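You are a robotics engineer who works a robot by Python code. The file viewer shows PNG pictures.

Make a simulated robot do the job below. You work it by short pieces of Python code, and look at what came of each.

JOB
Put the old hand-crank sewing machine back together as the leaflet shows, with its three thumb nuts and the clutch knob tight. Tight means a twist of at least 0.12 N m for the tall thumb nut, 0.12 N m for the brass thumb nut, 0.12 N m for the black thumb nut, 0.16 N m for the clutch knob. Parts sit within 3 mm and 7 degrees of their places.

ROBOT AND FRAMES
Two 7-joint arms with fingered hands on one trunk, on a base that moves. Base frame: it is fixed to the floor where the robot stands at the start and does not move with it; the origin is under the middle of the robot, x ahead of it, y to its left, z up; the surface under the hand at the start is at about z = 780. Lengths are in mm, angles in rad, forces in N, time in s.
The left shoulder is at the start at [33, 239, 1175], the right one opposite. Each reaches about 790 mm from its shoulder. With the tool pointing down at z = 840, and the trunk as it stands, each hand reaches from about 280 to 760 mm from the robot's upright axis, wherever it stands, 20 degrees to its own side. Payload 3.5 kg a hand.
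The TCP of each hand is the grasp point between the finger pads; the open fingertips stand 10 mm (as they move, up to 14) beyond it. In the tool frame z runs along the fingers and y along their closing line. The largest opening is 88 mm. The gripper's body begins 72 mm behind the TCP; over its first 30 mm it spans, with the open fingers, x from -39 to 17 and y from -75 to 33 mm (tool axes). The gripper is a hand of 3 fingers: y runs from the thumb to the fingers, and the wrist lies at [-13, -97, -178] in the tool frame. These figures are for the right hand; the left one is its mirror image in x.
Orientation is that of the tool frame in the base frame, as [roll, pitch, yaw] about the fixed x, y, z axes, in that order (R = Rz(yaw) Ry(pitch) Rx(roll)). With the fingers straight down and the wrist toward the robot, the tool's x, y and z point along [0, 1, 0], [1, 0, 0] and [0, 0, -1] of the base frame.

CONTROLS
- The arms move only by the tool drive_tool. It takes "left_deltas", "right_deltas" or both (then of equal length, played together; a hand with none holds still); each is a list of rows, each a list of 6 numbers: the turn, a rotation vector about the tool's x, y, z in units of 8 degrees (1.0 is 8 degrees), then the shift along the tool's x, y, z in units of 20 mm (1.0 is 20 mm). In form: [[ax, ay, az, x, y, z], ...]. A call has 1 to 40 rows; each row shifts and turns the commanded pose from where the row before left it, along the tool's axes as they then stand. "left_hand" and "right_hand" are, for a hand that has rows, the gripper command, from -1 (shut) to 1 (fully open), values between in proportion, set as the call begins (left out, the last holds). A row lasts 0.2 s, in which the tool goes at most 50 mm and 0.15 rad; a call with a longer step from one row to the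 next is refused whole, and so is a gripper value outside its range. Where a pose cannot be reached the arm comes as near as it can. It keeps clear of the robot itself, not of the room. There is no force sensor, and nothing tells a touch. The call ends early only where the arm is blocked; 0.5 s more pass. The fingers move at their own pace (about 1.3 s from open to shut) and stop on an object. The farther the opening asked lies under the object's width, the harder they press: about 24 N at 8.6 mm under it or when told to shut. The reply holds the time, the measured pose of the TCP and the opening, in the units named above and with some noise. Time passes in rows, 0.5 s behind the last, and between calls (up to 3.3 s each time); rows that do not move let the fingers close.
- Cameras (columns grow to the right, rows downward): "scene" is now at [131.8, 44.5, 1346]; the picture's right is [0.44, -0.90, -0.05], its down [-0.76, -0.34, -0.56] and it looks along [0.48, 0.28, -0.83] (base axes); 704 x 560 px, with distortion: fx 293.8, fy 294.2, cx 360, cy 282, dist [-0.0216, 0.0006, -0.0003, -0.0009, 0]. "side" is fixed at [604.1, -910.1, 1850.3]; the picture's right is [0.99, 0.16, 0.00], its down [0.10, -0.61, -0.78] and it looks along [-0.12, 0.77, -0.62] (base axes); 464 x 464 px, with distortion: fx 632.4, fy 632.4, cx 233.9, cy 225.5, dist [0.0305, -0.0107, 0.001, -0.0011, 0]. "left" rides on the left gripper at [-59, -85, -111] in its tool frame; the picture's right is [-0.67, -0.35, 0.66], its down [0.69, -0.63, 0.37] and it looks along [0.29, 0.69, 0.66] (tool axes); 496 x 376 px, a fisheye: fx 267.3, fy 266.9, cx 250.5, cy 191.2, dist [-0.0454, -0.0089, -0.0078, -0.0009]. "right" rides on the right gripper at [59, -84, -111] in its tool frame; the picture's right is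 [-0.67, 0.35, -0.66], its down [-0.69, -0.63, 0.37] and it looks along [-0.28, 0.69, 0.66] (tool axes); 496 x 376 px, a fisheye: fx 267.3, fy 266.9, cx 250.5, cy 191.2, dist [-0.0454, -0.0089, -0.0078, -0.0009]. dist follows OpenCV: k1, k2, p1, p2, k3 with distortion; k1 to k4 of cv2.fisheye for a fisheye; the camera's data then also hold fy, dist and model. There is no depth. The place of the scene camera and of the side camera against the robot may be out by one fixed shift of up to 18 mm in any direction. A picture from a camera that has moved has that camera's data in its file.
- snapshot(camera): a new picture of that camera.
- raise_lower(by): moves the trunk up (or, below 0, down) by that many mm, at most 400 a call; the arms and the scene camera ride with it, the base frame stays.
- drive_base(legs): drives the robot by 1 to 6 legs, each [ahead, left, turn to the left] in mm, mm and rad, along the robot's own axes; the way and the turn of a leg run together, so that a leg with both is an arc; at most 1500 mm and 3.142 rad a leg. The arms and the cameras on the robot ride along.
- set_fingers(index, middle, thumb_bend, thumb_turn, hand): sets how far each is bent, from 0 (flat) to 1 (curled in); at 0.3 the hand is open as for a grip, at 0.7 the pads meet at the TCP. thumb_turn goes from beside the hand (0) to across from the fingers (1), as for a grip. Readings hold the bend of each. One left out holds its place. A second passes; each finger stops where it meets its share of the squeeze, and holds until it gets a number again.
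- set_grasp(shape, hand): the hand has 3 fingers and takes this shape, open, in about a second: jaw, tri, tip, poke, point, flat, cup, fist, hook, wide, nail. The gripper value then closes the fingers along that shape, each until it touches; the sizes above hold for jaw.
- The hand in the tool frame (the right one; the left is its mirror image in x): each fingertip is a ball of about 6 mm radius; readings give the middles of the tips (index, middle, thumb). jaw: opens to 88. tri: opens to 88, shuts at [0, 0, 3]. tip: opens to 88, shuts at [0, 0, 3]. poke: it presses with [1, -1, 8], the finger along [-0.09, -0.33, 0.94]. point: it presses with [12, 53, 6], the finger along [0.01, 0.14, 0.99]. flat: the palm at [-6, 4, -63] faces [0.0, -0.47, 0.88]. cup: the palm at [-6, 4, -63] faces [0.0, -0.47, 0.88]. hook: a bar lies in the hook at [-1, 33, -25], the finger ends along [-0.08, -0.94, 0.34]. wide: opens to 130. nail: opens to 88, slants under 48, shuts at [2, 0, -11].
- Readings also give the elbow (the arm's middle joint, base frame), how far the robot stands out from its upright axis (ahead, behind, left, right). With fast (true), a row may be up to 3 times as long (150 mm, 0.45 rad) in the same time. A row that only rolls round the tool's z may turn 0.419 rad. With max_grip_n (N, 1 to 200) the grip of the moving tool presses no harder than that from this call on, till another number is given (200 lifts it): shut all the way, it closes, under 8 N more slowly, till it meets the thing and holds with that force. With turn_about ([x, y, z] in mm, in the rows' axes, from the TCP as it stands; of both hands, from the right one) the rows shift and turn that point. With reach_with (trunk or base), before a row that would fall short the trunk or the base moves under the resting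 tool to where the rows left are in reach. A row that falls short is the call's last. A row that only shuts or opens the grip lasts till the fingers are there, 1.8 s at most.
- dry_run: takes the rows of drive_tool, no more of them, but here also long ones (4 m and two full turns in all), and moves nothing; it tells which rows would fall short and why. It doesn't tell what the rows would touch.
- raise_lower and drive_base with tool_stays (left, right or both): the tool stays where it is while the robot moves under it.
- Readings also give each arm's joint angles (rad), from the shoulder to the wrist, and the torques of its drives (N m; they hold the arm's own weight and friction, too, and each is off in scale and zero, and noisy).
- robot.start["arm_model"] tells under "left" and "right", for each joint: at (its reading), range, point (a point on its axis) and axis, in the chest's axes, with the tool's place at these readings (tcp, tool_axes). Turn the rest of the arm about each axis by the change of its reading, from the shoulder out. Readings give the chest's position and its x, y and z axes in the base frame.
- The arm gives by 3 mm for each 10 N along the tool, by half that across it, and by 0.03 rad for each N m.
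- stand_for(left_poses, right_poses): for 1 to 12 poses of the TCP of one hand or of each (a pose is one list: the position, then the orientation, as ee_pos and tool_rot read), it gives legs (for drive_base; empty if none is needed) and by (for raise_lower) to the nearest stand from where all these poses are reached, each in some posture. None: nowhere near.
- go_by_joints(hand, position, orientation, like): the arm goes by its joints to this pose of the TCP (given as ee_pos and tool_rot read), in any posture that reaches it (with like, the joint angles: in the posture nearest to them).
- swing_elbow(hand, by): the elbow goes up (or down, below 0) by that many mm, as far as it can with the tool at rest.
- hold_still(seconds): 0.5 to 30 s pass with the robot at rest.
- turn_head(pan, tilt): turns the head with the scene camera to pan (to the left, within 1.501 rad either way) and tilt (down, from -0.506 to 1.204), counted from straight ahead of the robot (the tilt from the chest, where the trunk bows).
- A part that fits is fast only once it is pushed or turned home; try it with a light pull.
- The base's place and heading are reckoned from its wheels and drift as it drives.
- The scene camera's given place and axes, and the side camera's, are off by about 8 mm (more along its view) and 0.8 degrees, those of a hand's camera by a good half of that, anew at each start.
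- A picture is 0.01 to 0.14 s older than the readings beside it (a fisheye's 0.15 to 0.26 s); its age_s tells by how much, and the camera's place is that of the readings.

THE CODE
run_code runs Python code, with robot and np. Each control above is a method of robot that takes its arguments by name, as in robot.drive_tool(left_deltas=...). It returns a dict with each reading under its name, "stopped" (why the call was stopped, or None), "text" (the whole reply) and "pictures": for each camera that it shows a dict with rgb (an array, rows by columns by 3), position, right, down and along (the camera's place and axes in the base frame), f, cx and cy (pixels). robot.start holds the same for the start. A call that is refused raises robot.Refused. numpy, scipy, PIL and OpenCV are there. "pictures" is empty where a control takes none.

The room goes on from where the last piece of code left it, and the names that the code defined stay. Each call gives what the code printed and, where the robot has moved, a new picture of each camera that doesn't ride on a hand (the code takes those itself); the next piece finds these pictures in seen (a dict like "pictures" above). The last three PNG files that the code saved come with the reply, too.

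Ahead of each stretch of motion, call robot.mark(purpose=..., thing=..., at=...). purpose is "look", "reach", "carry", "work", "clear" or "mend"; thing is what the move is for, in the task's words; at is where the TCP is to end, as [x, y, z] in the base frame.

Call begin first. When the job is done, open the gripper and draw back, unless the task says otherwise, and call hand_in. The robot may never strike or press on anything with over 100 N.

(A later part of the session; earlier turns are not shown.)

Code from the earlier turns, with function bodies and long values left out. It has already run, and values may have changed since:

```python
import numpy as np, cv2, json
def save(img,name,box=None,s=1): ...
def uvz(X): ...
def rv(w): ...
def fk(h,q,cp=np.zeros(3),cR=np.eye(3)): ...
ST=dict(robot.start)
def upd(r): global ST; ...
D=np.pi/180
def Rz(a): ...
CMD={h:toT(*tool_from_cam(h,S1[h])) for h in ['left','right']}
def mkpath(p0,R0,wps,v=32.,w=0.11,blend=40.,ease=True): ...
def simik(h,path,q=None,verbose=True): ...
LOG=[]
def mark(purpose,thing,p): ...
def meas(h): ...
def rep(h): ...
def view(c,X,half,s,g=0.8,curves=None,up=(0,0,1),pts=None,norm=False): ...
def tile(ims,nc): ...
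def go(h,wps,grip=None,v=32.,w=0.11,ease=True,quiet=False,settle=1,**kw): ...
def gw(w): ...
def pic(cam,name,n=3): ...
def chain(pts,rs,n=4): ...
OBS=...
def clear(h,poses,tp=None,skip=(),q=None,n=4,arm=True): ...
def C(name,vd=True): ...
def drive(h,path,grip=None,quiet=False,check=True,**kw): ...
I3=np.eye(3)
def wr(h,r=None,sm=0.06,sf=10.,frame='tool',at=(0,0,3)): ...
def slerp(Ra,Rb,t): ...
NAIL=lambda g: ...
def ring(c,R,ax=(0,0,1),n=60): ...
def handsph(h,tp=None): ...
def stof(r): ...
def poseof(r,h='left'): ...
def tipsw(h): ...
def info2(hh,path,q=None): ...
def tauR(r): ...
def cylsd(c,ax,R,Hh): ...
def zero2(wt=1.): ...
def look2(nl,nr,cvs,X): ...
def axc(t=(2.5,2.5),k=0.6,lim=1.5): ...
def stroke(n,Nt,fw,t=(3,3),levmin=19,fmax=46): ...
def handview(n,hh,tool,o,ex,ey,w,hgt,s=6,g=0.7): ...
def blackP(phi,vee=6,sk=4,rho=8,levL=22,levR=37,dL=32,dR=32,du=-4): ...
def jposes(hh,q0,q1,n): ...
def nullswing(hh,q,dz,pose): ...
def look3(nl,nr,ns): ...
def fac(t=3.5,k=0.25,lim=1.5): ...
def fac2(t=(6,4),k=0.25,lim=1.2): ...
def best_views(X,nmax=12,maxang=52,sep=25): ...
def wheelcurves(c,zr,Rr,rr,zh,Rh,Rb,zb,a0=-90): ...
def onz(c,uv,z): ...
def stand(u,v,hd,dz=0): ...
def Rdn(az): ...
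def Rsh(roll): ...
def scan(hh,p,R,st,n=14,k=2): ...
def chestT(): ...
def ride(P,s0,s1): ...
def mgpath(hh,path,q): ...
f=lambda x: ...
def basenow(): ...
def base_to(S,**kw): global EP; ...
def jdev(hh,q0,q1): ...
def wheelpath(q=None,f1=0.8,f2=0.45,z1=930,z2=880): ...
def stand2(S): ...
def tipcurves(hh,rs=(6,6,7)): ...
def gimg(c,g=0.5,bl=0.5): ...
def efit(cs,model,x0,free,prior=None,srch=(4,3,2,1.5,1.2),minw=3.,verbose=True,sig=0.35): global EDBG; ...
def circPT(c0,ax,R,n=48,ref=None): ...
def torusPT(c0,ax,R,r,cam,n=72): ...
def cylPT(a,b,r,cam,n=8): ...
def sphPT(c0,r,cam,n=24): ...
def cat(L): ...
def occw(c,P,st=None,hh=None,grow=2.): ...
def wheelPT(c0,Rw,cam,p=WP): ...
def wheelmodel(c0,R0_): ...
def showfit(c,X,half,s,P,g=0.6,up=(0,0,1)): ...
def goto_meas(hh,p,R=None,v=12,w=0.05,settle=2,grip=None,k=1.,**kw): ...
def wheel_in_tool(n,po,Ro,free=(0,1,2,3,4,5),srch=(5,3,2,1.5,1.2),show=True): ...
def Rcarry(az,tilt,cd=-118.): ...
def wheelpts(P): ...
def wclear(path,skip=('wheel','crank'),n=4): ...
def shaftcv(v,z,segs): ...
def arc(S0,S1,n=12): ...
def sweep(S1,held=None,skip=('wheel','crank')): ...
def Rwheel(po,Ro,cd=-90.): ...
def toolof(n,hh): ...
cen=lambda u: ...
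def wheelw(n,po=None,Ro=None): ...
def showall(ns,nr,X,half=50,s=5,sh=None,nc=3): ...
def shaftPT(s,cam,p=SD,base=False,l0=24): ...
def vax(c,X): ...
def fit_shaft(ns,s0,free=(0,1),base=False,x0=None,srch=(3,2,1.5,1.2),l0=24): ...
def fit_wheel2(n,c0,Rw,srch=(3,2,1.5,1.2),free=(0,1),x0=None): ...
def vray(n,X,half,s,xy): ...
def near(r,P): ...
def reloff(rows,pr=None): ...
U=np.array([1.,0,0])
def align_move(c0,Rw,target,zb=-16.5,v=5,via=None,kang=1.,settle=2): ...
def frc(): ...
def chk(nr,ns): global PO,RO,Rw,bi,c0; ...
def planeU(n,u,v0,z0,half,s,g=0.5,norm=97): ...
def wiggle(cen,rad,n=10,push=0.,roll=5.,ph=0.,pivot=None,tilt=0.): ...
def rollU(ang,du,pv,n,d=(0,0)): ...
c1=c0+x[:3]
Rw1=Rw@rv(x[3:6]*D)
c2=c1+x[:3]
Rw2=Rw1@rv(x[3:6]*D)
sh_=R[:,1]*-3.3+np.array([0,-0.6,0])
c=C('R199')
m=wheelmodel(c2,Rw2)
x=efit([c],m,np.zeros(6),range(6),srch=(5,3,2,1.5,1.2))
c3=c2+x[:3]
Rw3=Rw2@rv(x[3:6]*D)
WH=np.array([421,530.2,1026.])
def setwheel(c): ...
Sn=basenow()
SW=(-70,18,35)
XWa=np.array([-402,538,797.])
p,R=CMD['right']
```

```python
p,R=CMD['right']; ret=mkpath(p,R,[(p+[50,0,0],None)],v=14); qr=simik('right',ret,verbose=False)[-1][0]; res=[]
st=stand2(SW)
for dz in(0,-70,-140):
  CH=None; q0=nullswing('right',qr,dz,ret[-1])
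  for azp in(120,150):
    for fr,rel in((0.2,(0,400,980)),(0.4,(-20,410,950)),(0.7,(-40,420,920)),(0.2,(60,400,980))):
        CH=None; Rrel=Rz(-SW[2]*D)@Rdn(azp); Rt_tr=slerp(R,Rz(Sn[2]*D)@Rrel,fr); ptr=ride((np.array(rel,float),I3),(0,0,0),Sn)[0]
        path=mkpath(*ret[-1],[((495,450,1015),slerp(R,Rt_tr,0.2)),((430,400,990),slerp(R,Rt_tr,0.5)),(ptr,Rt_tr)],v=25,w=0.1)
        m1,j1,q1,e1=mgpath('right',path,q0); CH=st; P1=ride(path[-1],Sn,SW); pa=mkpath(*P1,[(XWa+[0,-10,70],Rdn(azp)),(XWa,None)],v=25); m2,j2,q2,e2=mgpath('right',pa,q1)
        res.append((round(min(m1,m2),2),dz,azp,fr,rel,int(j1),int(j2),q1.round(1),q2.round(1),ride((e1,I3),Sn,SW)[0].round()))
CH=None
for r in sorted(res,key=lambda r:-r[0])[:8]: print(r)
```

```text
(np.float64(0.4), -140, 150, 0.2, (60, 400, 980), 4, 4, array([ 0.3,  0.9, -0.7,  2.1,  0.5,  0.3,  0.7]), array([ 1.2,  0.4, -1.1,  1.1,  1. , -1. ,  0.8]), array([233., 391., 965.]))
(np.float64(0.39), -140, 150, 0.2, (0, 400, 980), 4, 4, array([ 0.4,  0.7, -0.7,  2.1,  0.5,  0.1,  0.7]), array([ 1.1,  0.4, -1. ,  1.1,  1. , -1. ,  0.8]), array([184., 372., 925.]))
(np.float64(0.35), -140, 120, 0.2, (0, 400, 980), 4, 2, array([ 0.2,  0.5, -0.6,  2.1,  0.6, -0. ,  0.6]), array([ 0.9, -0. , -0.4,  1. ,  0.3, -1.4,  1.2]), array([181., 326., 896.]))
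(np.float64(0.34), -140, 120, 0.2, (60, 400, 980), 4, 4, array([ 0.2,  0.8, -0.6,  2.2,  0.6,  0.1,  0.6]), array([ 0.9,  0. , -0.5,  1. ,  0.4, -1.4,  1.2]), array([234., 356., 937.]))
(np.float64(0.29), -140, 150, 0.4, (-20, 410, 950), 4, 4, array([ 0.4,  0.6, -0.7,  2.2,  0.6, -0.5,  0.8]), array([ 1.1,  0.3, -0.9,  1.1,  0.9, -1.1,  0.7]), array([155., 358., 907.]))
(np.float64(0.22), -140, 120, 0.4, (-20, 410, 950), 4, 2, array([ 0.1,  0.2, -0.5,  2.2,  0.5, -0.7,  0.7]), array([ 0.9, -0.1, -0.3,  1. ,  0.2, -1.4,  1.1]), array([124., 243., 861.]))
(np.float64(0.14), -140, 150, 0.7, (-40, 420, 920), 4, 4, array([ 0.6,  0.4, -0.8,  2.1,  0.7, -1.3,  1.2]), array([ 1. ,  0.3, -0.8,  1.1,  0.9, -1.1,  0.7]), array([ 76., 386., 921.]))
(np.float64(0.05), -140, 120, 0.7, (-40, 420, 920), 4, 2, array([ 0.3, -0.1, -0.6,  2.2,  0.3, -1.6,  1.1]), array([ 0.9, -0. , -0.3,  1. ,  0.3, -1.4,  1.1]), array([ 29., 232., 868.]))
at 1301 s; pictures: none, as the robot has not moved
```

```python
def sweep2(S0,S1,hh,P,q,tp=None,skip=()):
    S,L=handsph(hh,tp); Pw=S[:,:3]@P[1].T+P[0]; cp,cR=chestT(); jp=fk(hh,q,cp,cR)[2]
    A=np.array(list(chain([jp[5],jp[3]],[45,58],8))+list(chain([jp[3],jp[1]],[58,65],6))); S=np.vstack([np.c_[Pw,S[:,3]],A]); lab=L+['arm']*len(A); best={}
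    for i,s in enumerate(arc(S0,S1)):
        Q=Rz((s[2]-S0[2])*D); X=(S[:,:3]-[S0[0],S0[1],0])@Q.T+[s[0],s[1],0]
        for k,f in OBS.items():
            if k in skip: continue
            d=f(X)-S[:,3]; j=d.argmin()
            if k not in best or d[j]<best[k][0]: best[k]=(round(float(d[j])),lab[j],i)
    return sorted(best.items(),key=lambda x:x[1][0])[:3]
for SW in((-70,10,35),(-90,10,30)):
 st=None; CH=None; st=stand2(SW)
 for dz in(-90,-120):
  CH=None; q0=nullswing('right',qr,dz,ret[-1])
  for azp,fr,rel in((150,0.3,(0,395,1010)),(150,0.45,(-20,405,990))):
        CH=None; Rrel=Rz(-SW[2]*D)@Rdn(azp); Rt_tr=slerp(R,Rz(Sn[2]*D)@Rrel,fr); ptr=ride((np.array(rel,float),I3),(0,0,0),Sn)[0]
        path=mkpath(*ret[-1],[((500,450,1015),slerp(R,Rt_tr,0.2)),((440,400,1010),slerp(R,Rt_tr,0.5)),(ptr,Rt_tr)],v=25,w=0.1)
        m1,j1,q1,e1=mgpath('right',path,q0); print(SW,dz,fr,'mg %.2f'%m1,q1.round(1),sweep2(Sn,SW,'right',path[-1],q1))
        CH=st; P1=ride(path[-1],Sn,SW); pa=mkpath(*P1,[(XWa+[0,-10,70],Rdn(azp)),(XWa,None)],v=25); clear('right',pa,q=q1,skip=('tray','table'),n=2)
CH=None
```

```text
(-70, 10, 35) -90 0.3 mg 0.21 [ 0.8  1.  -1.2  2.3  2.1  0.5 -0.9] [('brassnut', (-38, 'arm', 11)), ('discs', (-35, 'arm', 11)), ('tenstud', (-34, 'arm', 11))]
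clear: [('head', (-34.9, 'forearm', 1)), ('discs', (-27.2, 'forearm', 0))] | IK fail [10, 11, 12, 13, 14, 15] q end [ 1.771  0.216 -2.536  0.932  2.832 -0.123 -0.034] mg 0.03
(-70, 10, 35) -90 0.45 mg 0.15 [ 1.2  1.  -1.4  2.3  2.5  0.8 -1.2] [('wheel', (-30, 'arm', 6)), ('tallnut', (-24, 'arm', 11)), ('topstud', (-17, 'arm', 11))]
clear: [('tallnut', (-16.4, 'forearm', 0)), ('topstud', (-8.0, 'forearm', 0))] | IK fail [8, 9, 10, 11, 12, 13, 14] q end [ 1.771  0.216 -2.536  0.932  2.832 -0.123 -0.034] mg 0.03
(-70, 10, 35) -120 0.3 mg 0.23 [ 0.3  0.5 -0.5  2.3  1.  -0.5  0.4] [('brassnut', (22, 'middle', 2)), ('tenstud', (24, 'middle', 2)), ('discs', (34, 'middle', 2))]
clear: [('leaflet', (21.3, 'middle', 15)), ('bed', (25.9, 'forearm', 5))] | IK fail [] q end [ 1.005  0.24  -0.682  1.018  0.85  -1.139  0.609] mg 0.26
(-70, 10, 35) -120 0.45 mg 0.18 [ 0.3  0.4 -0.5  2.3  0.8 -0.9  0.7] [('brassnut', (16, 'middle', 1)), ('tenstud', (18, 'middle', 1)), ('guide', (26, 'middle', 2))]
clear: [('leaflet', (21.3, 'middle', 14)), ('bed', (27.7, 'forearm', 4))] | IK fail [] q end [ 0.99   0.22  -0.635  1.017  0.825 -1.156  0.586] mg 0.25
(-90, 10, 30) -90 0.3 mg 0.23 [ 0.8  1.  -1.2  2.3  2.1  0.5 -0.9] [('brassnut', (-34, 'arm', 12)), ('tenstud', (-32, 'arm', 12)), ('discs', (-21, 'arm', 12))]
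clear: [('brassnut', (-30.4, 'forearm', 0)), ('tenstud', (-26.1, 'forearm', 0))] | IK fail [10, 11, 12, 13, 14, 15] q end [ 1.787  0.143 -2.536  0.91   2.832 -0.134 -0.038] mg 0.03
(-90, 10, 30) -90 0.45 mg 0.17 [ 1.2  1.  -1.4  2.3  2.5  0.7 -1.2] [('wheel', (-14, 'arm', 6)), ('tallnut', (-13, 'arm', 12)), ('head', (-6, 'arm', 12))]
clear: [('tallnut', (-9.6, 'forearm', 0)), ('topstud', (-1.0, 'forearm', 0))] | IK fail [9, 10, 11, 12, 13, 14] q end [ 1.787  0.143 -2.536  0.91   2.832 -0.134 -0.038] mg 0.03
(-90, 10, 30) -120 0.3 mg 0.24 [ 0.3  0.6 -0.5  2.3  1.  -0.4  0.4] [('brassnut', (23, 'middle', 2)), ('tenstud', (25, 'middle', 2)), ('discs', (35, 'middle', 2))]
clear: [('leaflet', (21.3, 'middle', 15)), ('bed', (35.8, 'forearm', 4))] | IK fail [] q end [ 1.057  0.204 -0.769  0.973  0.902 -1.092  0.576] mg 0.27
(-90, 10, 30) -120 0.45 mg 0.19 [ 0.4  0.4 -0.5  2.3  0.8 -0.9  0.7] [('brassnut', (17, 'middle', 1)), ('tenstud', (19, 'middle', 1)), ('guide', (27, 'middle', 2))]
clear: [('leaflet', (21.3, 'middle', 14)), ('bed', (35.4, 'forearm', 3))] | IK fail [] q end [ 1.045  0.19  -0.736  0.973  0.884 -1.105  0.56 ] mg 0.26
at 1301 s; pictures: none, as the robot has not moved
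```

```python
SW=(-90,10,30); mark('clear','handwheel',ret[-1][0])
drive('right',ret,grip=gw(44))
mark('reach','brass washer',XWa)
upd(robot.swing_elbow(hand='right',by=-135)); rep('right')
Rrel=Rz(-SW[2]*D)@Rdn(150); Rt_tr=slerp(R,Rz(Sn[2]*D)@Rrel,0.25); ptr=ride((np.array((20,388,1010.)),I3),(0,0,0),Sn)[0]
path=mkpath(*CMD['right'],[((500,450,1015),slerp(R,Rt_tr,0.2)),((440,400,1010),slerp(R,Rt_tr,0.5)),(ptr,Rt_tr)],v=25,w=0.1)
q1=info2('right',path); clear('right',path,n=3); print(sweep2(Sn,SW,'right',path[-1],q1))
pic('right','R200',2); pic('scene','S76',3)
save(tile([view('R200',(430,529,1026),(35,27.2),9,0.5,norm=97),view('S76',(430,526,1027),(45,35),7,0.55)],2),'a.png')
```

```text
right t 1303.1 pos [ 482.575  528.193 1023.9  ] err [ 1.284 -1.619 -1.401] rot err deg [ 0.04   0.243 -0.324] w 44.4 q [1.393, 1.23, -2.112, 1.581, 0.644, 1.922, 0.232] elb [ 751.  349. 1165.] chest z 1162.3
right t 1304.9 pos [ 481.205  528.812 1022.7  ] err [-0.085 -1.    -2.601] rot err deg [-0.075  0.192 -0.24 ] w 44.4 q [0.518, 1.138, -0.763, 1.566, 0.236, 1.257, 0.897] elb [ 795.  259. 1039.] chest z 1163.1
right 15 ok True [ 0.32  0.77 -0.61  2.27  0.82 -0.11  0.51] mg 0.24 (row 13, q4) maxdq 0.17 elb [741. 218. 940.] wr [489. 344. 995.]
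clear: [('crank', (20.4, 'thumb', 0)), ('wheel', (25.7, 'middle', 9)), ('shaft', (31.4, 'middle', 0))] | IK fail [] q end [ 0.317  0.775 -0.607  2.268  0.824 -0.109  0.511] mg 0.24
[('tenstud', (25, 'middle', 2)), ('brassnut', (25, 'middle', 2)), ('discs', (37, 'middle', 2))]
at 1305 s; pictures: scene, side, a.png
```

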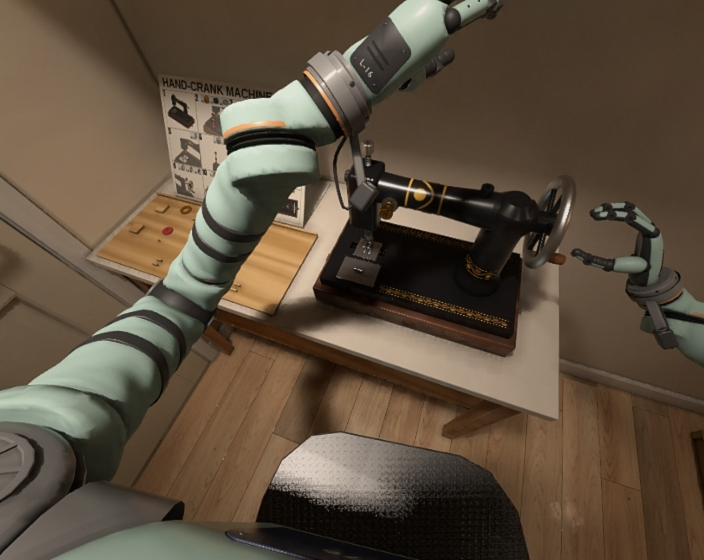

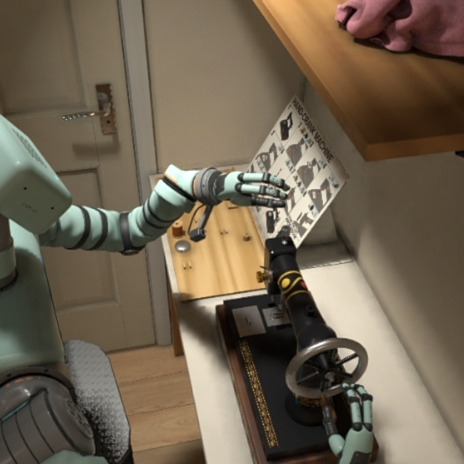

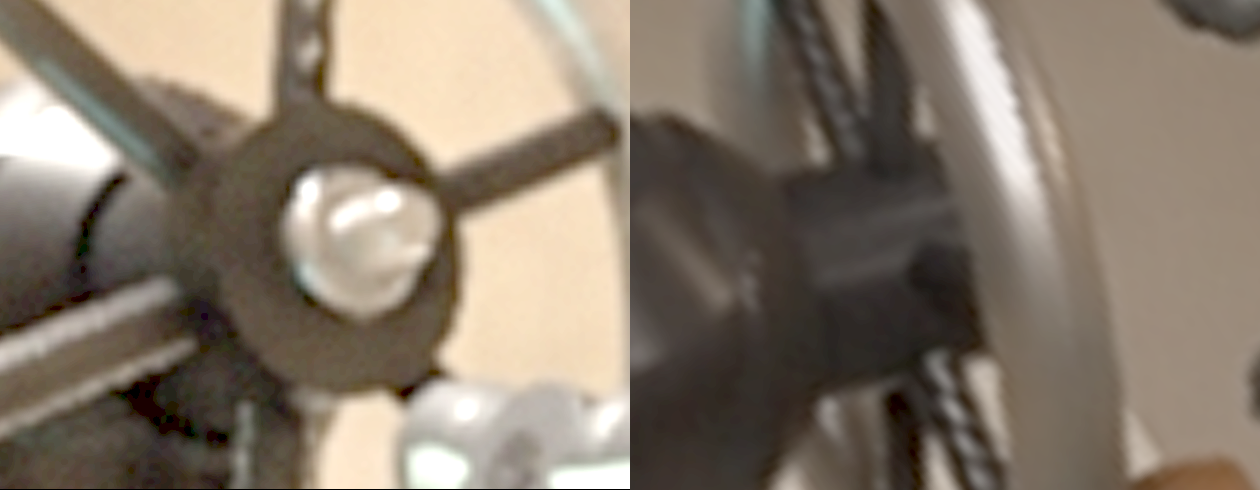

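```python
drive('right',path)
upd(robot.swing_elbow(hand='left',by=-45)); rep('left')
for hh in CMD: CMD[hh]=meas(hh) if hh=='left' else CMD[hh]
sweep(SW,skip=()); print(ST['stands out'])
qn=np.array(ST['right_joint angles']); st=stand2(SW); CH=st; P1=ride(CMD['right'],basenow(),SW); pa=mkpath(*P1,[(XWa+[0,-10,70],Rdn(150)),(XWa,None)],v=25); clear('right',pa,q=qn,skip=('tray','table'),n=3); CH=None
```

```text
right t 1308.4 pos [ 292.437  397.533 1009.8  ] err [-1.031  0.537 -0.2  ] rot err deg [-0.07   0.093  0.202] w 44.5 q [0.316, 0.778, -0.609, 2.272, 0.789, -0.105, 0.543] elb [741. 218. 944.] chest z 1162.4
left t 1309.4 pos [ 250.983  486.5   1251.9  ] err [ 0.071 -1.521 -0.1  ] rot err deg [-0.034  0.147 -0.341] w 37.0 q [0.799, 0.145, -0.126, 2.224, 0.963, -0.904, -0.368] elb [ 48. 235. 945.] chest z 1163.9
(-90, 10, 30) sweep [('handle', (23, 'l:arm', 12)), ('tenstud', (25, 'r:middle', 2)), ('brassnut', (25, 'r:middle', 2)), ('discs', (38, 'r:middle', 3))]
[504.0, 261.0, 307.0, 510.0]
clear: [('leaflet', (15.3, 'middle', 15)), ('plate', (24.6, 'forearm', 7)), ('head', (25.2, 'forearm', 7))] | IK fail [] q end [ 1.107  0.285 -0.932  1.017  0.991 -1.035  0.661] mg 0.26
at 1309 s; pictures: scene, side
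```

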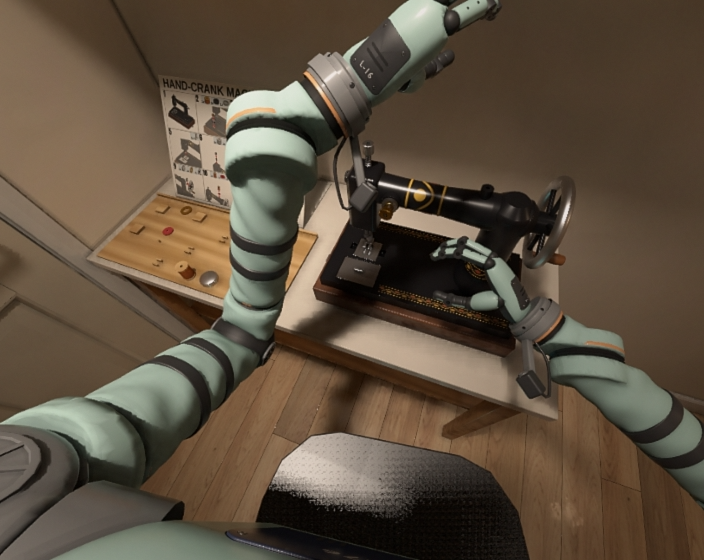

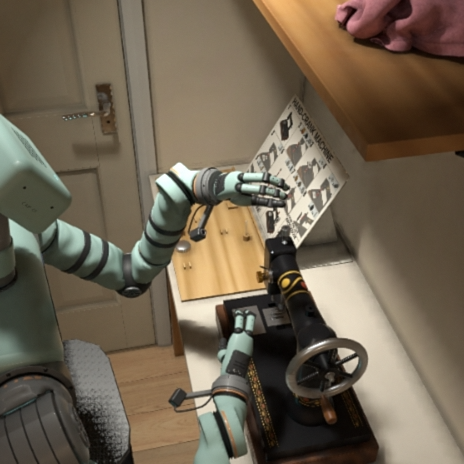

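```python
SW=(-80,2,31); sweep(SW,skip=()); base_to(SW); rep('right'); print(uvz(ST['left_elbow']).round())
pic('scene','S77',3); pic('right','R201',1)
wa=[ring(np.array([-402,537.8,791.8]),16,(0,0,1))]
save(tile([view('S77',(-402,538,790),60,5,0.7,wa),view('R201',(-402,538,790),60,5,0.7,wa)],2),'a.png')
for azp in(150,170):
    pa=mkpath(*CMD['right'],[(XWa+[0,-10,70],Rdn(azp)),(XWa,None)],v=25); clear('right',pa,skip=('tray','table'),n=3)
```

```text
(-80, 2, 31) sweep [('tenstud', (26, 'r:middle', 2)), ('brassnut', (26, 'r:middle', 2)), ('handle', (30, 'l:arm', 12)), ('discs', (39, 'r:middle', 2))]
leg 138.4 398.7 0.37
base [-62.2   4.6  31.6] None
right t 1312.3 pos [-249.167  347.116 1009.3  ] err [0. 0. 0.] rot err deg [0. 0. 0.] w 44.5 q [0.316, 0.78, -0.611, 2.271, 0.789, -0.099, 0.543] elb [233. 345. 942.] chest z 1163.6
[-415.  102.  941.]
clear: [('leaflet', (15.3, 'middle', 15)), ('head', (22.4, 'forearm', 7)), ('plate', (22.5, 'forearm', 7))] | IK fail [] q end [ 1.16   0.221 -0.92   0.862  1.003 -0.983  0.602] mg 0.26
clear: [('guide', (-23.1, 'forearm', 5)), ('plate', (-18.8, 'forearm', 7)), ('head', (-17.7, 'forearm', 7))] | IK fail [] q end [ 1.291  0.262 -1.183  0.699  1.616 -0.797 -0.055] mg 0.27
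at 1312 s; pictures: scene, side, a.png
```

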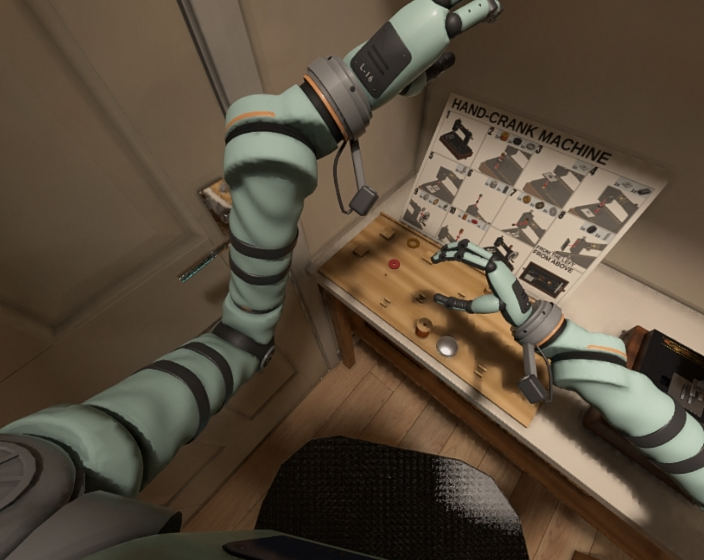

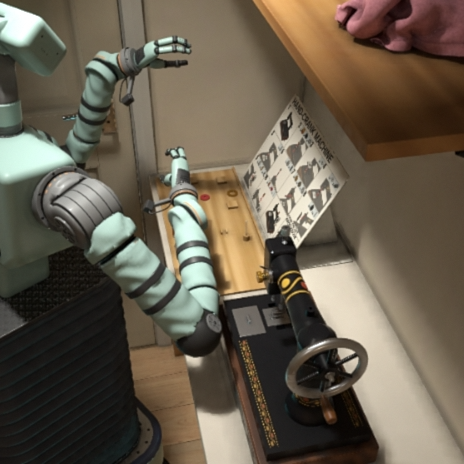

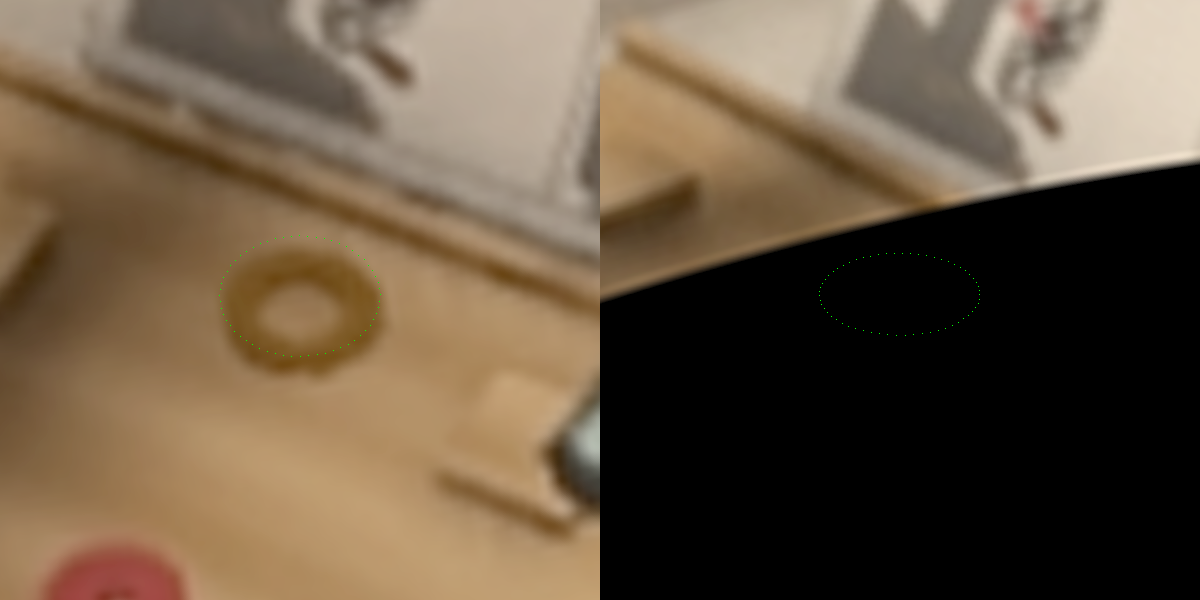

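```python
R0_=CMD['right'][1]; XWa=np.array([-402,535.5,797.])
for azp in(155,165):
  for wp,fr in(((-380,420,930),0.3),((-390,450,900),0.5),((-370,400,950),0.15)):
    Rm=slerp(R0_,Rdn(azp-15),fr)
    pa=mkpath(*CMD['right'],[(wp,Rm),(XWa+[0,-8,50],Rdn(azp)),(XWa,None)],v=25); print(azp,wp,len(pa)); clear('right',pa,skip=('tray','table'),n=3)
```

```text
155 (-380, 420, 930) 19
clear: [('leaflet', (19.0, 'middle', 18)), ('bed', (35.5, 'forearm', 6)), ('wood', (44.9, 'forearm', 6))] | IK fail [] q end [ 1.156  0.223 -0.9    0.851  1.069 -0.966  0.455] mg 0.27
155 (-390, 450, 900) 18
clear: [('leaflet', (19.0, 'middle', 17)), ('bed', (35.5, 'forearm', 6)), ('wood', (45.4, 'forearm', 5))] | IK fail [] q end [ 1.136  0.205 -0.841  0.85   1.035 -0.99   0.435] mg 0.27
155 (-370, 400, 950) 20
clear: [('leaflet', (19.0, 'middle', 19)), ('bed', (35.8, 'forearm', 6)), ('plate', (39.1, 'forearm', 11))] | IK fail [] q end [ 1.178  0.24  -0.964  0.852  1.106 -0.939  0.475] mg 0.27
165 (-380, 420, 930) 19
clear: [('leaflet', (22.6, 'middle', 18)), ('plate', (28.0, 'forearm', 10)), ('head', (30.6, 'forearm', 10))] | IK fail [] q end [ 1.235  0.261 -1.068  0.777  1.382 -0.851  0.154] mg 0.27
165 (-390, 450, 900) 18
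clear: [('leaflet', (22.6, 'middle', 17)), ('bed', (40.0, 'forearm', 5)), ('plate', (44.4, 'forearm', 10))] | IK fail [] q end [ 1.208  0.243 -0.987  0.776  1.329 -0.889  0.142] mg 0.27
165 (-370, 400, 950) 19
clear: [('plate', (15.3, 'forearm', 10)), ('head', (18.0, 'forearm', 10)), ('leaflet', (22.6, 'middle', 18))] | IK fail [] q end [ 1.267  0.278 -1.162  0.778  1.446 -0.807  0.164] mg 0.27
at 1312 s; pictures: none, as the robot has not moved
```

```python
upd(robot.set_grasp(shape='tri',hand='right'))
Rg=Rdn(163)
pa=mkpath(*CMD['right'],[((-390,450,900),slerp(R0_,Rdn(150),0.5)),(XWa+[0,-6,55],Rg),(XWa+[0,0,32],None,12)],v=25)
drive('right',pa+[pa[-1]]*2,grip=gw(41)); print(ST['right_fingertips'])
pic('right','R202',3)
def washerPT(c0,ax,cam,R=16,Ri=7.75,H=4.3,n=36):
    ax=np.array(ax,float); ax=ax if (cam-c0)@ax>0 else -ax; d=cam-c0; d=d-ax*(d@ax); d/=np.linalg.norm(d); L=[]
    P,T,er=circPT(c0+ax*H/2,ax,R,n,ref=d); k=er@d<-0.15; L.append((P[k],T[k]))
    P,T,er=circPT(c0-ax*H/2,ax,R,n,ref=d); k=er@d>0.15; L.append((P[k],T[k]))
    P,T,er=circPT(c0+ax*H/2,ax,Ri,n//2,ref=d); k=er@d>0.25; L.append((P[k],T[k]))
    P,T,er=circPT(c0-ax*H/2,ax,Ri,n//2,ref=d); k=er@d<-0.45; L.append((P[k],T[k]))
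    return cat(L)
def washermodel(c0,R0_,occ=True):
    def m(x,c,k):
        P,T=washerPT(c0+R0_@x[:3],(R0_@rv(np.r_[x[3:5],0]*D))[:,2],c['position'],x[5],x[6],x[7]); return P,T,(occw(c,P,grow=0.5) if occ else np.ones(len(P)))
    return m
A0=np.array([-402,535.5,789.6]); m=washermodel(A0,I3)
x=efit([C('R202')],m,[0,0,0,0,0,16,7.75,4.3],[0,1,5,6,7],srch=(7,5,3,2,1.5,1.2))
save(view('R202',A0+[0,0,15],(55,45),10,0.6,[m(x,C('R202'),0)[0]],pts=tipsw('right')),'a.png')
```

```text
right t 1317.3 pos [-403.     536.955  827.   ] err [-1.     1.455 -2.   ] rot err deg [0.007 0.022 0.304] w 41.0 q [1.223, 0.307, -0.976, 0.918, 1.295, -0.984, 0.304] elb [ -37.  420. 1046.] chest z 1163.4
[[6.9, 27.4, 3.5], [-6.9, 27.2, 3.1], [-0.2, -26.6, 3.1]]
fit [-2.49 -1.54  0.    0.    0.   12.42 11.64  8.61] sd [0.23 0.18 0.33 0.37 1.26] n 25 / 48 med 0.24
at 1317 s; pictures: scene, side, a.png
```

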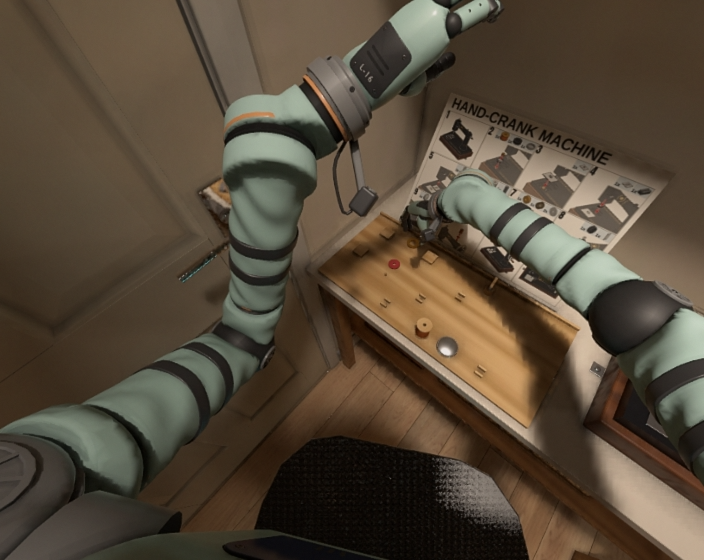

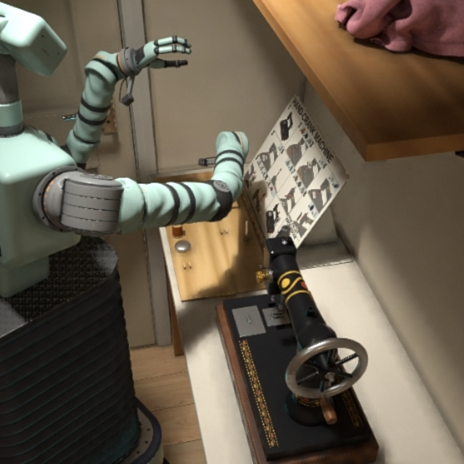

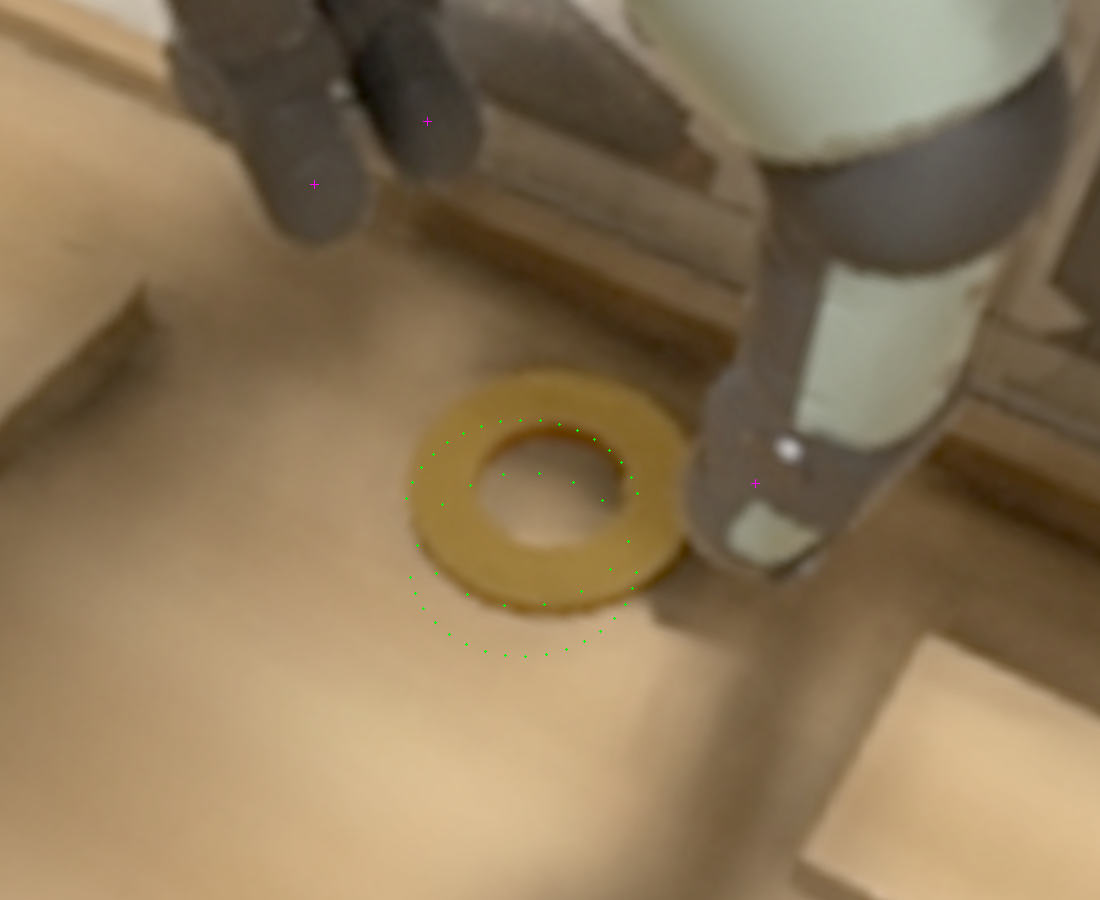

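```python
o,d=vray('R202',A0+[0,0,15],(55,45),10,(552,485)); A0=o+d*(790-o[2])/d[2]; A0[2]=788.8; print(A0)
m=washermodel(A0,I3)
x=efit([C('R202')],m,[0,0,0,0,0,16,8,2.5],[0,1,5,6,7],srch=(2,1.5,1.2),prior=[5,5,5,5,5,2,2,1])
save(view('R202',A0,(30,22),16,0.6,[m(x,C('R202'),0)[0]]),'a.png')
ns=best_views(np.array([-402,537.8,790]),6,maxang=50,sep=30)
save(tile([view(n,(-402,537.8,790),(25,15),8,0.6) for n in ns],3),'b.png'); print([(n,C(n)['position'].round()) for n in ns])
```

```text
[-405.329  541.026  788.8  ]
fit [-0.15  0.17  0.    0.    0.   15.78  8.22  2.62] sd [0.14 0.12 0.2  0.23 0.65] n 43 / 48 med 0.15
[('R177', array([-383.,  452.,  909.])), ('L31', array([-421.,  414.,  901.])), ('R176', array([-385.,  450.,  944.])), ('R202', array([-346.,  449.,  938.])), ('L28', array([-407.,  413.,  929.])), ('R175', array([-379.,  450.,  988.]))]
at 1317 s; pictures: a.png, b.png
```

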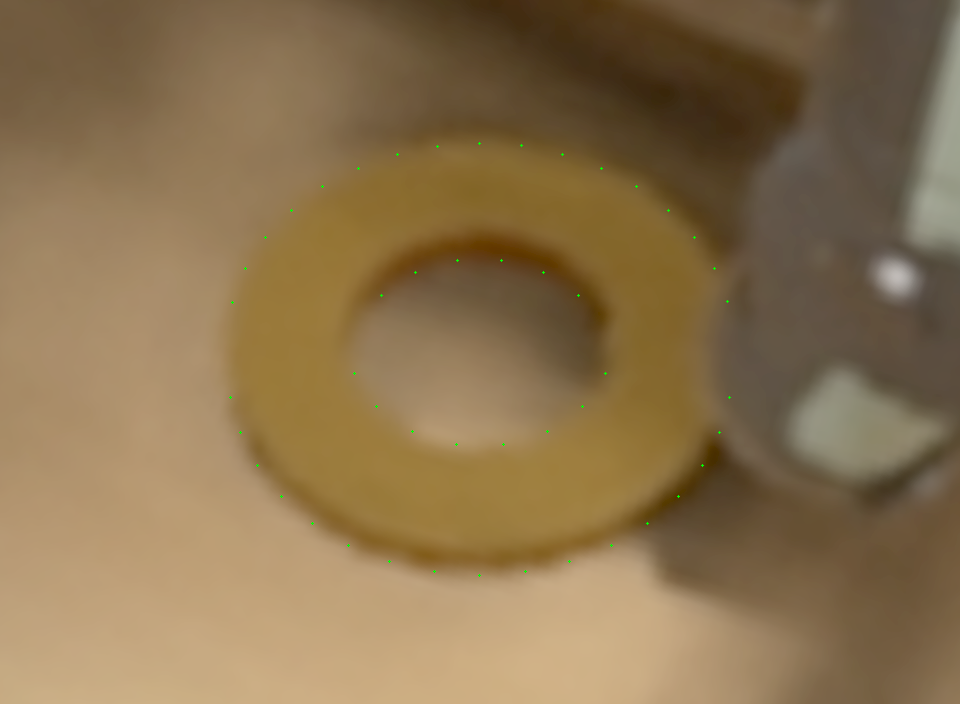

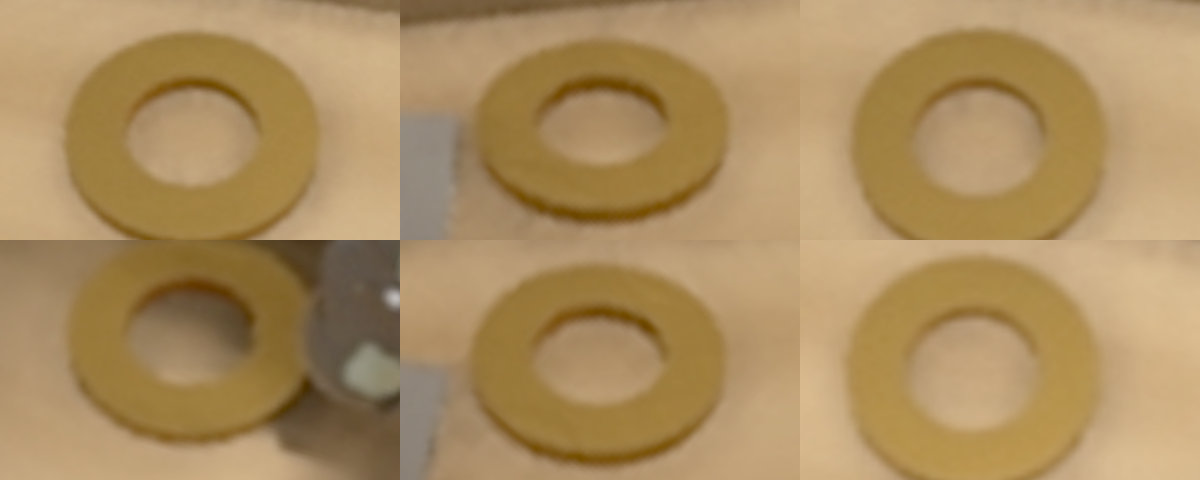

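```python
print(NAIL)
rows=[(i,c,r) for i,(hh,c,r) in enumerate(LOG) if r.get('left_shape')=='nail' and hh=='left']
print(len(rows))
for i,c,r in rows:
    if 480<r['clock']<700:
        p,R=poseof(r,'left'); F=wr('left',stof(r),frame='table',at=(0,0,-10))[0]
        print(i,r['clock'],'cmd',c[0].round(1),'z %.1f'%p[2],'tilt %.0f'%(np.arccos(-R[2,2])/D),'w',r['left_width'],'tips',r['left_fingertips'],'Fz %.1f'%F[2])
```

```text
<function <lambda> at 0x7fe18f4c7ce0>
98
248 480.4 cmd [-432.2  387.1  788.9] z 788.3 tilt 0 w 20.8 tips [[-1.3, 15.8, -10.9], [8.0, -3.4, -45.3], [-0.7, -18.5, -10.7]] Fz -0.1
249 481.5 cmd [-432.2  387.1  808.9] z 806.5 tilt 0 w 20.7 tips [[-1.3, 15.8, -10.9], [8.0, -2.7, -45.8], [-0.7, -18.5, -10.7]] Fz -0.3
250 482.4 cmd [-432.2  387.1  808.9] z 806.4 tilt 0 w 20.7 tips [[-1.3, 15.8, -10.9], [8.0, -2.7, -45.8], [-0.7, -18.5, -10.7]] Fz 0.1
251 491.2 cmd [ 198.   468.8 1027.5] z 1027.5 tilt 95 w 19.3 tips [[-1.9, 15.1, -10.2], [8.0, -2.7, -45.8], [-0.9, -16.8, -12.2]] Fz 0.0
252 491.7 cmd [ 197.4  472.4 1026.6] z 1026.2 tilt 95 w 19.3 tips [[-1.9, 15.1, -10.2], [8.0, -2.7, -45.8], [-0.9, -16.8, -12.2]] Fz -0.2
253 492.2 cmd [ 199.   475.8 1026.3] z 1027.1 tilt 95 w 19.3 tips [[-1.9, 15.1, -10.2], [8.0, -2.7, -45.8], [-0.9, -16.8, -12.2]] Fz 0.2
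254 492.8 cmd [ 199.8  476.7 1025.8] z 1025.7 tilt 95 w 19.1 tips [[-1.9, 15.1, -10.2], [8.0, -2.7, -45.8], [-0.9, -16.8, -12.2]] Fz 0.8
255 493.5 cmd [ 199.8  479.2 1025.8] z 1026.9 tilt 95 w 19.1 tips [[-1.9, 15.1, -10.2], [8.0, -2.7, -45.8], [-0.9, -16.8, -12.2]] Fz 2.0
256 494.2 cmd [ 199.8  481.7 1025.8] z 1025.1 tilt 95 w 19.2 tips [[-1.9, 15.1, -10.2], [8.0, -2.7, -45.8], [-1.0, -17.2, -10.6]] Fz 2.4
257 494.6 cmd [ 199.4  484.9 1026.3] z 1026.0 tilt 95 w 19.2 tips [[-2.2, 15.5, -10.7], [8.0, -2.7, -45.8], [-1.0, -17.2, -10.6]] Fz 1.2
258 495.3 cmd [ 199.4  488.2 1026.3] z 1028.0 tilt 95 w 19.4 tips [[-2.2, 15.5, -10.7], [8.0, -2.7, -45.8], [-2.1, -17.1, -10.6]] Fz -0.2
259 495.9 cmd [ 199.4  491.4 1026.3] z 1027.2 tilt 95 w 19.4 tips [[-2.2, 15.5, -10.7], [8.0, -2.7, -45.8], [-2.1, -17.1, -10.6]] Fz -0.7
260 496.3 cmd [ 199.4  494.7 1026.3] z 1027.5 tilt 95 w 19.5 tips [[-2.0, 15.8, -10.0], [7.7, -1.8, -47.2], [-2.2, -17.6, -11.1]] Fz 0.1
261 498.0 cmd [ 199.4  494.7 1026.3] z 1027.4 tilt 95 w 37.3 tips [[-0.4, 24.3, -11.3], [7.9, -3.2, -37.1], [-0.5, -24.5, -11.3]] Fz 0.4
262 499.9 cmd [ 173.4  438.7 1021.3] z 1022.0 tilt 92 w 37.3 tips [[-0.4, 24.3, -11.3], [7.8, -2.6, -38.6], [-0.5, -24.5, -11.3]] Fz 0.3
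336 673.8 cmd [-72.  448.7 802.3] z 801.5 tilt 0 w 57.0 tips [[-1.7, 24.2, -6.3], [7.5, -2.9, -42.2], [-0.2, -25.2, -5.5]] Fz -1.1
337 676.5 cmd [-71.2 451.5 789.3] z 788.4 tilt 0 w 47.8 tips [[0.3, 28.7, -9.9], [8.1, -3.1, -39.8], [0.2, -30.3, -11.3]] Fz -0.4
338 677.1 cmd [-70.7 450.  786.8] z 787.4 tilt 0 w 47.8 tips [[0.3, 28.7, -9.9], [8.1, -3.1, -39.8], [0.2, -30.3, -11.3]] Fz 0.8
339 677.8 cmd [-70.7 450.  785.6] z 785.4 tilt 0 w 47.8 tips [[0.3, 28.7, -9.9], [8.1, -3.1, -39.8], [0.2, -30.3, -11.3]] Fz 0.2
340 678.3 cmd [-70.7 450.  784.4] z 784.7 tilt 0 w 47.8 tips [[0.3, 28.7, -9.9], [8.1, -3.1, -39.8], [0.2, -30.3, -11.3]] Fz 0.2
341 678.6 cmd [-70.7 450.  783.2] z 783.2 tilt 0 w 47.8 tips [[0.0, 28.7, -11.5], [8.1, -3.1, -39.8], [0.2, -30.3, -11.3]] Fz 2.6
342 679.9 cmd [-70.7 450.  782.5] z 782.9 tilt 0 w 39.3 tips [[-0.3, 24.9, -11.5], [7.7, -2.5, -43.1], [0.6, -26.2, -10.5]] Fz 3.3
343 680.7 cmd [-70.7 450.  792.5] z 793.6 tilt 0 w 38.9 tips [[-0.3, 24.9, -11.5], [8.1, -3.6, -46.5], [-0.9, -25.7, -11.3]] Fz -0.6
344 682.4 cmd [-70.7 450.  799.5] z 799.3 tilt 0 w 38.2 tips [[-0.3, 24.9, -11.5], [8.1, -1.6, -49.0], [-0.9, -25.7, -11.3]] Fz -1.0
345 685.9 cmd [-22.2 481.5 931.6] z 931.7 tilt 58 w 0.0 tips [[-3.1, 3.3, -10.4], [7.2, -3.1, -40.1], [-1.8, -5.9, -10.6]] Fz -0.4
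346 689.2 cmd [-49.  469.  797.3] z 799.0 tilt 0 w 47.6 tips [[0.0, 30.1, -10.9], [5.4, -2.9, -38.6], [-0.5, -30.6, -11.0]] Fz -0.3
347 690.5 cmd [-50.6 471.7 787.3] z 788.8 tilt 0 w 47.6 tips [[0.0, 30.1, -10.9], [5.4, -2.9, -38.6], [-0.5, -30.6, -11.0]] Fz -0.4
348 691.1 cmd [-50.9 472.4 783.9] z 785.0 tilt 0 w 47.6 tips [[0.0, 30.1, -10.9], [5.4, -2.9, -38.6], [-0.5, -30.6, -11.0]] Fz -0.2
349 691.5 cmd [-50.9 472.4 782.7] z 783.5 tilt 0 w 48.0 tips [[0.0, 30.1, -10.9], [5.4, -2.9, -38.6], [0.0, -30.4, -11.6]] Fz 2.9
350 692.0 cmd [-50.1 471.  782.1] z 784.0 tilt 0 w 47.7 tips [[0.0, 30.1, -10.9], [5.4, -2.9, -38.6], [1.0, -31.1, -11.2]] Fz 3.6
351 693.3 cmd [-50.1 471.  782.1] z 783.9 tilt 0 w 39.5 tips [[-1.2, 24.8, -11.6], [7.2, -3.2, -44.2], [-0.2, -26.7, -10.7]] Fz 3.4
352 695.8 cmd [-120.6  367.1  793.6] z 793.8 tilt 0 w 30.3 tips [[-1.0, 19.1, -11.5], [7.3, -2.0, -48.9], [0.5, -19.8, -11.7]] Fz 0.1
353 697.1 cmd [-120.6  367.1  823.6] z 823.6 tilt 0 w 34.8 tips [[-1.1, 24.3, -10.5], [7.0, -3.2, -40.4], [-0.8, -24.4, -11.3]] Fz -0.4
at 1317 s; pictures: none, as the robot has not moved
```

```python
for i,(hh,c,r) in enumerate(LOG):
    if 200<=i<=250 and hh=='left':
        p,R=poseof(r,'left'); F=wr('left',stof(r),frame='table',at=(0,0,-10))[0]; t=r['left_fingertips']
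        print(i,r['clock'],r['left_shape'],c[0].round(0),'z %.1f'%p[2],'tilt %.0f'%(np.arccos(-R[2,2])/D),'w',r['left_width'],t[0][1:],t[2][1:],'Fz %.0f'%F[2])
```

```text
200 407.5 tip [ 146.  530. 1089.] z 1088.8 tilt 78 w 10.9 [11.5, 4.0] [-13.4, 2.3] Fz 2
201 407.9 tip [ 147.  529. 1089.] z 1089.1 tilt 78 w 11.0 [11.5, 4.0] [-13.4, 2.3] Fz 2
202 408.4 tip [ 148.  529. 1089.] z 1089.4 tilt 78 w 11.2 [10.9, 3.4] [-13.4, 2.3] Fz 2
203 408.8 tip [ 150.  528. 1088.] z 1088.0 tilt 78 w 11.2 [9.7, 3.9] [-13.4, 2.3] Fz 2
204 410.7 tip [ 144.  531. 1090.] z 1089.6 tilt 78 w 17.2 [16.2, 4.5] [-16.3, 3.0] Fz 0
205 411.9 tip [ 143.  531. 1090.] z 1089.9 tilt 78 w 9.4 [11.1, 1.7] [-12.6, 1.8] Fz -1
206 413.3 tip [ 142.  534. 1090.] z 1089.3 tilt 78 w 8.7 [11.1, 1.7] [-12.1, 3.1] Fz -1
207 414.2 tip [ 143.  534. 1090.] z 1089.5 tilt 78 w 8.7 [11.1, 1.7] [-12.1, 3.1] Fz -2
208 415.2 tip [ 143.  534. 1090.] z 1090.1 tilt 78 w 8.8 [11.1, 1.7] [-10.9, 2.2] Fz -1
209 415.8 tip [ 143.  534. 1090.] z 1090.2 tilt 78 w 8.8 [11.1, 1.7] [-10.9, 2.2] Fz -1
210 416.7 tip [ 143.  534. 1090.] z 1089.1 tilt 78 w 9.0 [11.1, 1.7] [-10.9, 2.2] Fz 1
211 418.2 tip [ 143.  534. 1090.] z 1089.4 tilt 78 w 38.9 [24.7, 3.7] [-25.8, 2.3] Fz 0
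212 419.5 tip [ 133.  553. 1109.] z 1106.7 tilt 77 w 39.0 [24.7, 3.7] [-25.8, 2.3] Fz 0
213 426.2 nail [-39. 359. 798.] z 796.5 tilt 0 w 38.0 [24.5, -12.0] [-25.1, -11.5] Fz 1
214 427.4 nail [-40. 363. 786.] z 783.2 tilt 0 w 38.0 [24.5, -12.0] [-25.1, -11.5] Fz -2
215 428.1 nail [-39. 363. 784.] z 783.6 tilt 0 w 38.1 [24.5, -12.0] [-25.1, -11.5] Fz -0
216 428.4 nail [-39. 363. 783.] z 783.3 tilt 0 w 38.1 [24.0, -11.2] [-25.1, -11.5] Fz 4
217 430.1 nail [-39. 363. 783.] z 783.9 tilt 0 w 18.9 [14.1, -10.6] [-18.3, -10.7] Fz 3
218 431.2 nail [-39. 363. 811.] z 810.8 tilt 0 w 18.1 [14.1, -10.6] [-18.3, -10.7] Fz 1
219 436.8 nail [ 199.  462. 1026.] z 1024.9 tilt 90 w 0.0 [1.8, -10.4] [-6.6, -12.3] Fz -0
220 442.2 nail [ -6. 520. 810.] z 810.6 tilt 0 w 38.5 [25.2, -11.6] [-25.7, -11.8] Fz -0
221 443.5 nail [ -2. 518. 790.] z 789.0 tilt 0 w 38.5 [25.2, -11.6] [-25.7, -11.8] Fz -0
222 444.5 nail [ -5. 518. 777.] z 778.6 tilt 0 w 38.5 [25.2, -11.6] [-25.7, -11.8] Fz 2
223 445.0 nail [ -4. 518. 775.] z 776.0 tilt 0 w 38.3 [25.2, -11.6] [-25.6, -11.1] Fz 4
224 446.3 nail [ -4. 518. 775.] z 775.8 tilt 0 w 20.6 [14.3, -11.2] [-18.8, -12.4] Fz 1
225 447.5 nail [-20. 518. 795.] z 793.6 tilt 0 w 19.3 [13.6, -10.2] [-17.4, -12.3] Fz 0
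226 448.8 nail [-20. 518. 795.] z 793.5 tilt 0 w 19.3 [13.6, -10.2] [-17.4, -12.3] Fz -0
227 455.2 nail [ 197.  468. 1023.] z 1021.4 tilt 66 w 18.7 [13.6, -10.2] [-18.4, -11.3] Fz -1
228 455.8 nail [ 197.  471. 1024.] z 1023.0 tilt 66 w 19.3 [13.6, -10.2] [-18.1, -10.8] Fz -0
229 456.5 nail [ 197.  472. 1024.] z 1022.7 tilt 66 w 19.3 [13.6, -10.2] [-18.1, -10.8] Fz -1
230 457.0 nail [ 197.  474. 1024.] z 1022.8 tilt 66 w 19.4 [13.6, -10.2] [-18.1, -10.8] Fz -1
231 457.4 nail [ 197.  476. 1024.] z 1021.8 tilt 66 w 19.4 [14.4, -10.7] [-18.1, -10.8] Fz -1
232 457.9 nail [ 197.  478. 1023.] z 1024.0 tilt 66 w 19.4 [14.4, -10.7] [-18.1, -10.8] Fz -1
233 458.4 nail [ 197.  480. 1023.] z 1023.0 tilt 66 w 19.4 [14.4, -10.7] [-18.1, -10.8] Fz -1
234 459.0 nail [ 197.  484. 1023.] z 1022.4 tilt 66 w 19.4 [14.4, -10.7] [-18.1, -10.8] Fz 0
235 459.5 nail [ 197.  488. 1023.] z 1022.8 tilt 66 w 19.6 [14.6, -9.6] [-18.1, -10.8] Fz -0
236 460.2 nail [ 197.  492. 1023.] z 1021.4 tilt 66 w 18.4 [15.1, -9.2] [-16.8, -11.5] Fz 0
237 461.6 nail [ 197.  492. 1023.] z 1021.8 tilt 66 w 37.3 [24.4, -10.5] [-26.2, -10.8] Fz -0
238 468.9 nail [-386.  356.  797.] z 797.3 tilt 0 w 37.7 [24.7, -10.8] [-26.2, -10.8] Fz -1
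239 470.2 nail [-386.  357.  785.] z 784.2 tilt 0 w 37.7 [24.7, -10.8] [-26.2, -10.8] Fz -0
240 471.1 nail [-387.  356.  784.] z 784.4 tilt 0 w 37.7 [23.5, -11.2] [-26.2, -10.8] Fz 0
241 471.7 nail [-388.  356.  782.] z 783.0 tilt 0 w 37.6 [23.5, -11.2] [-25.4, -12.7] Fz 5
242 473.2 nail [-388.  356.  782.] z 782.3 tilt 0 w 21.9 [15.4, -11.4] [-18.1, -11.5] Fz 6
243 474.9 nail [-438.  378.  795.] z 794.2 tilt 0 w 19.4 [15.5, -11.0] [-17.4, -12.3] Fz 0
244 475.7 nail [-438.  378.  793.] z 794.4 tilt 0 w 20.2 [15.5, -11.0] [-17.4, -12.3] Fz 5
245 477.5 nail [-438.  378.  790.] z 787.9 tilt 0 w 34.3 [22.8, -11.2] [-23.6, -12.0] Fz 0
246 478.3 nail [-433.  384.  788.] z 787.5 tilt 0 w 34.3 [22.8, -11.2] [-23.6, -12.0] Fz 0
247 478.8 nail [-433.  387.  788.] z 787.0 tilt 0 w 34.3 [22.8, -11.2] [-23.6, -12.0] Fz -2
248 480.4 nail [-432.  387.  789.] z 788.3 tilt 0 w 20.8 [15.8, -10.9] [-18.5, -10.7] Fz -0
249 481.5 nail [-432.  387.  809.] z 806.5 tilt 0 w 20.7 [15.8, -10.9] [-18.5, -10.7] Fz -0
250 482.4 nail [-432.  387.  809.] z 806.4 tilt 0 w 20.7 [15.8, -10.9] [-18.5, -10.7] Fz 0
at 1317 s; pictures: none, as the robot has not moved
```

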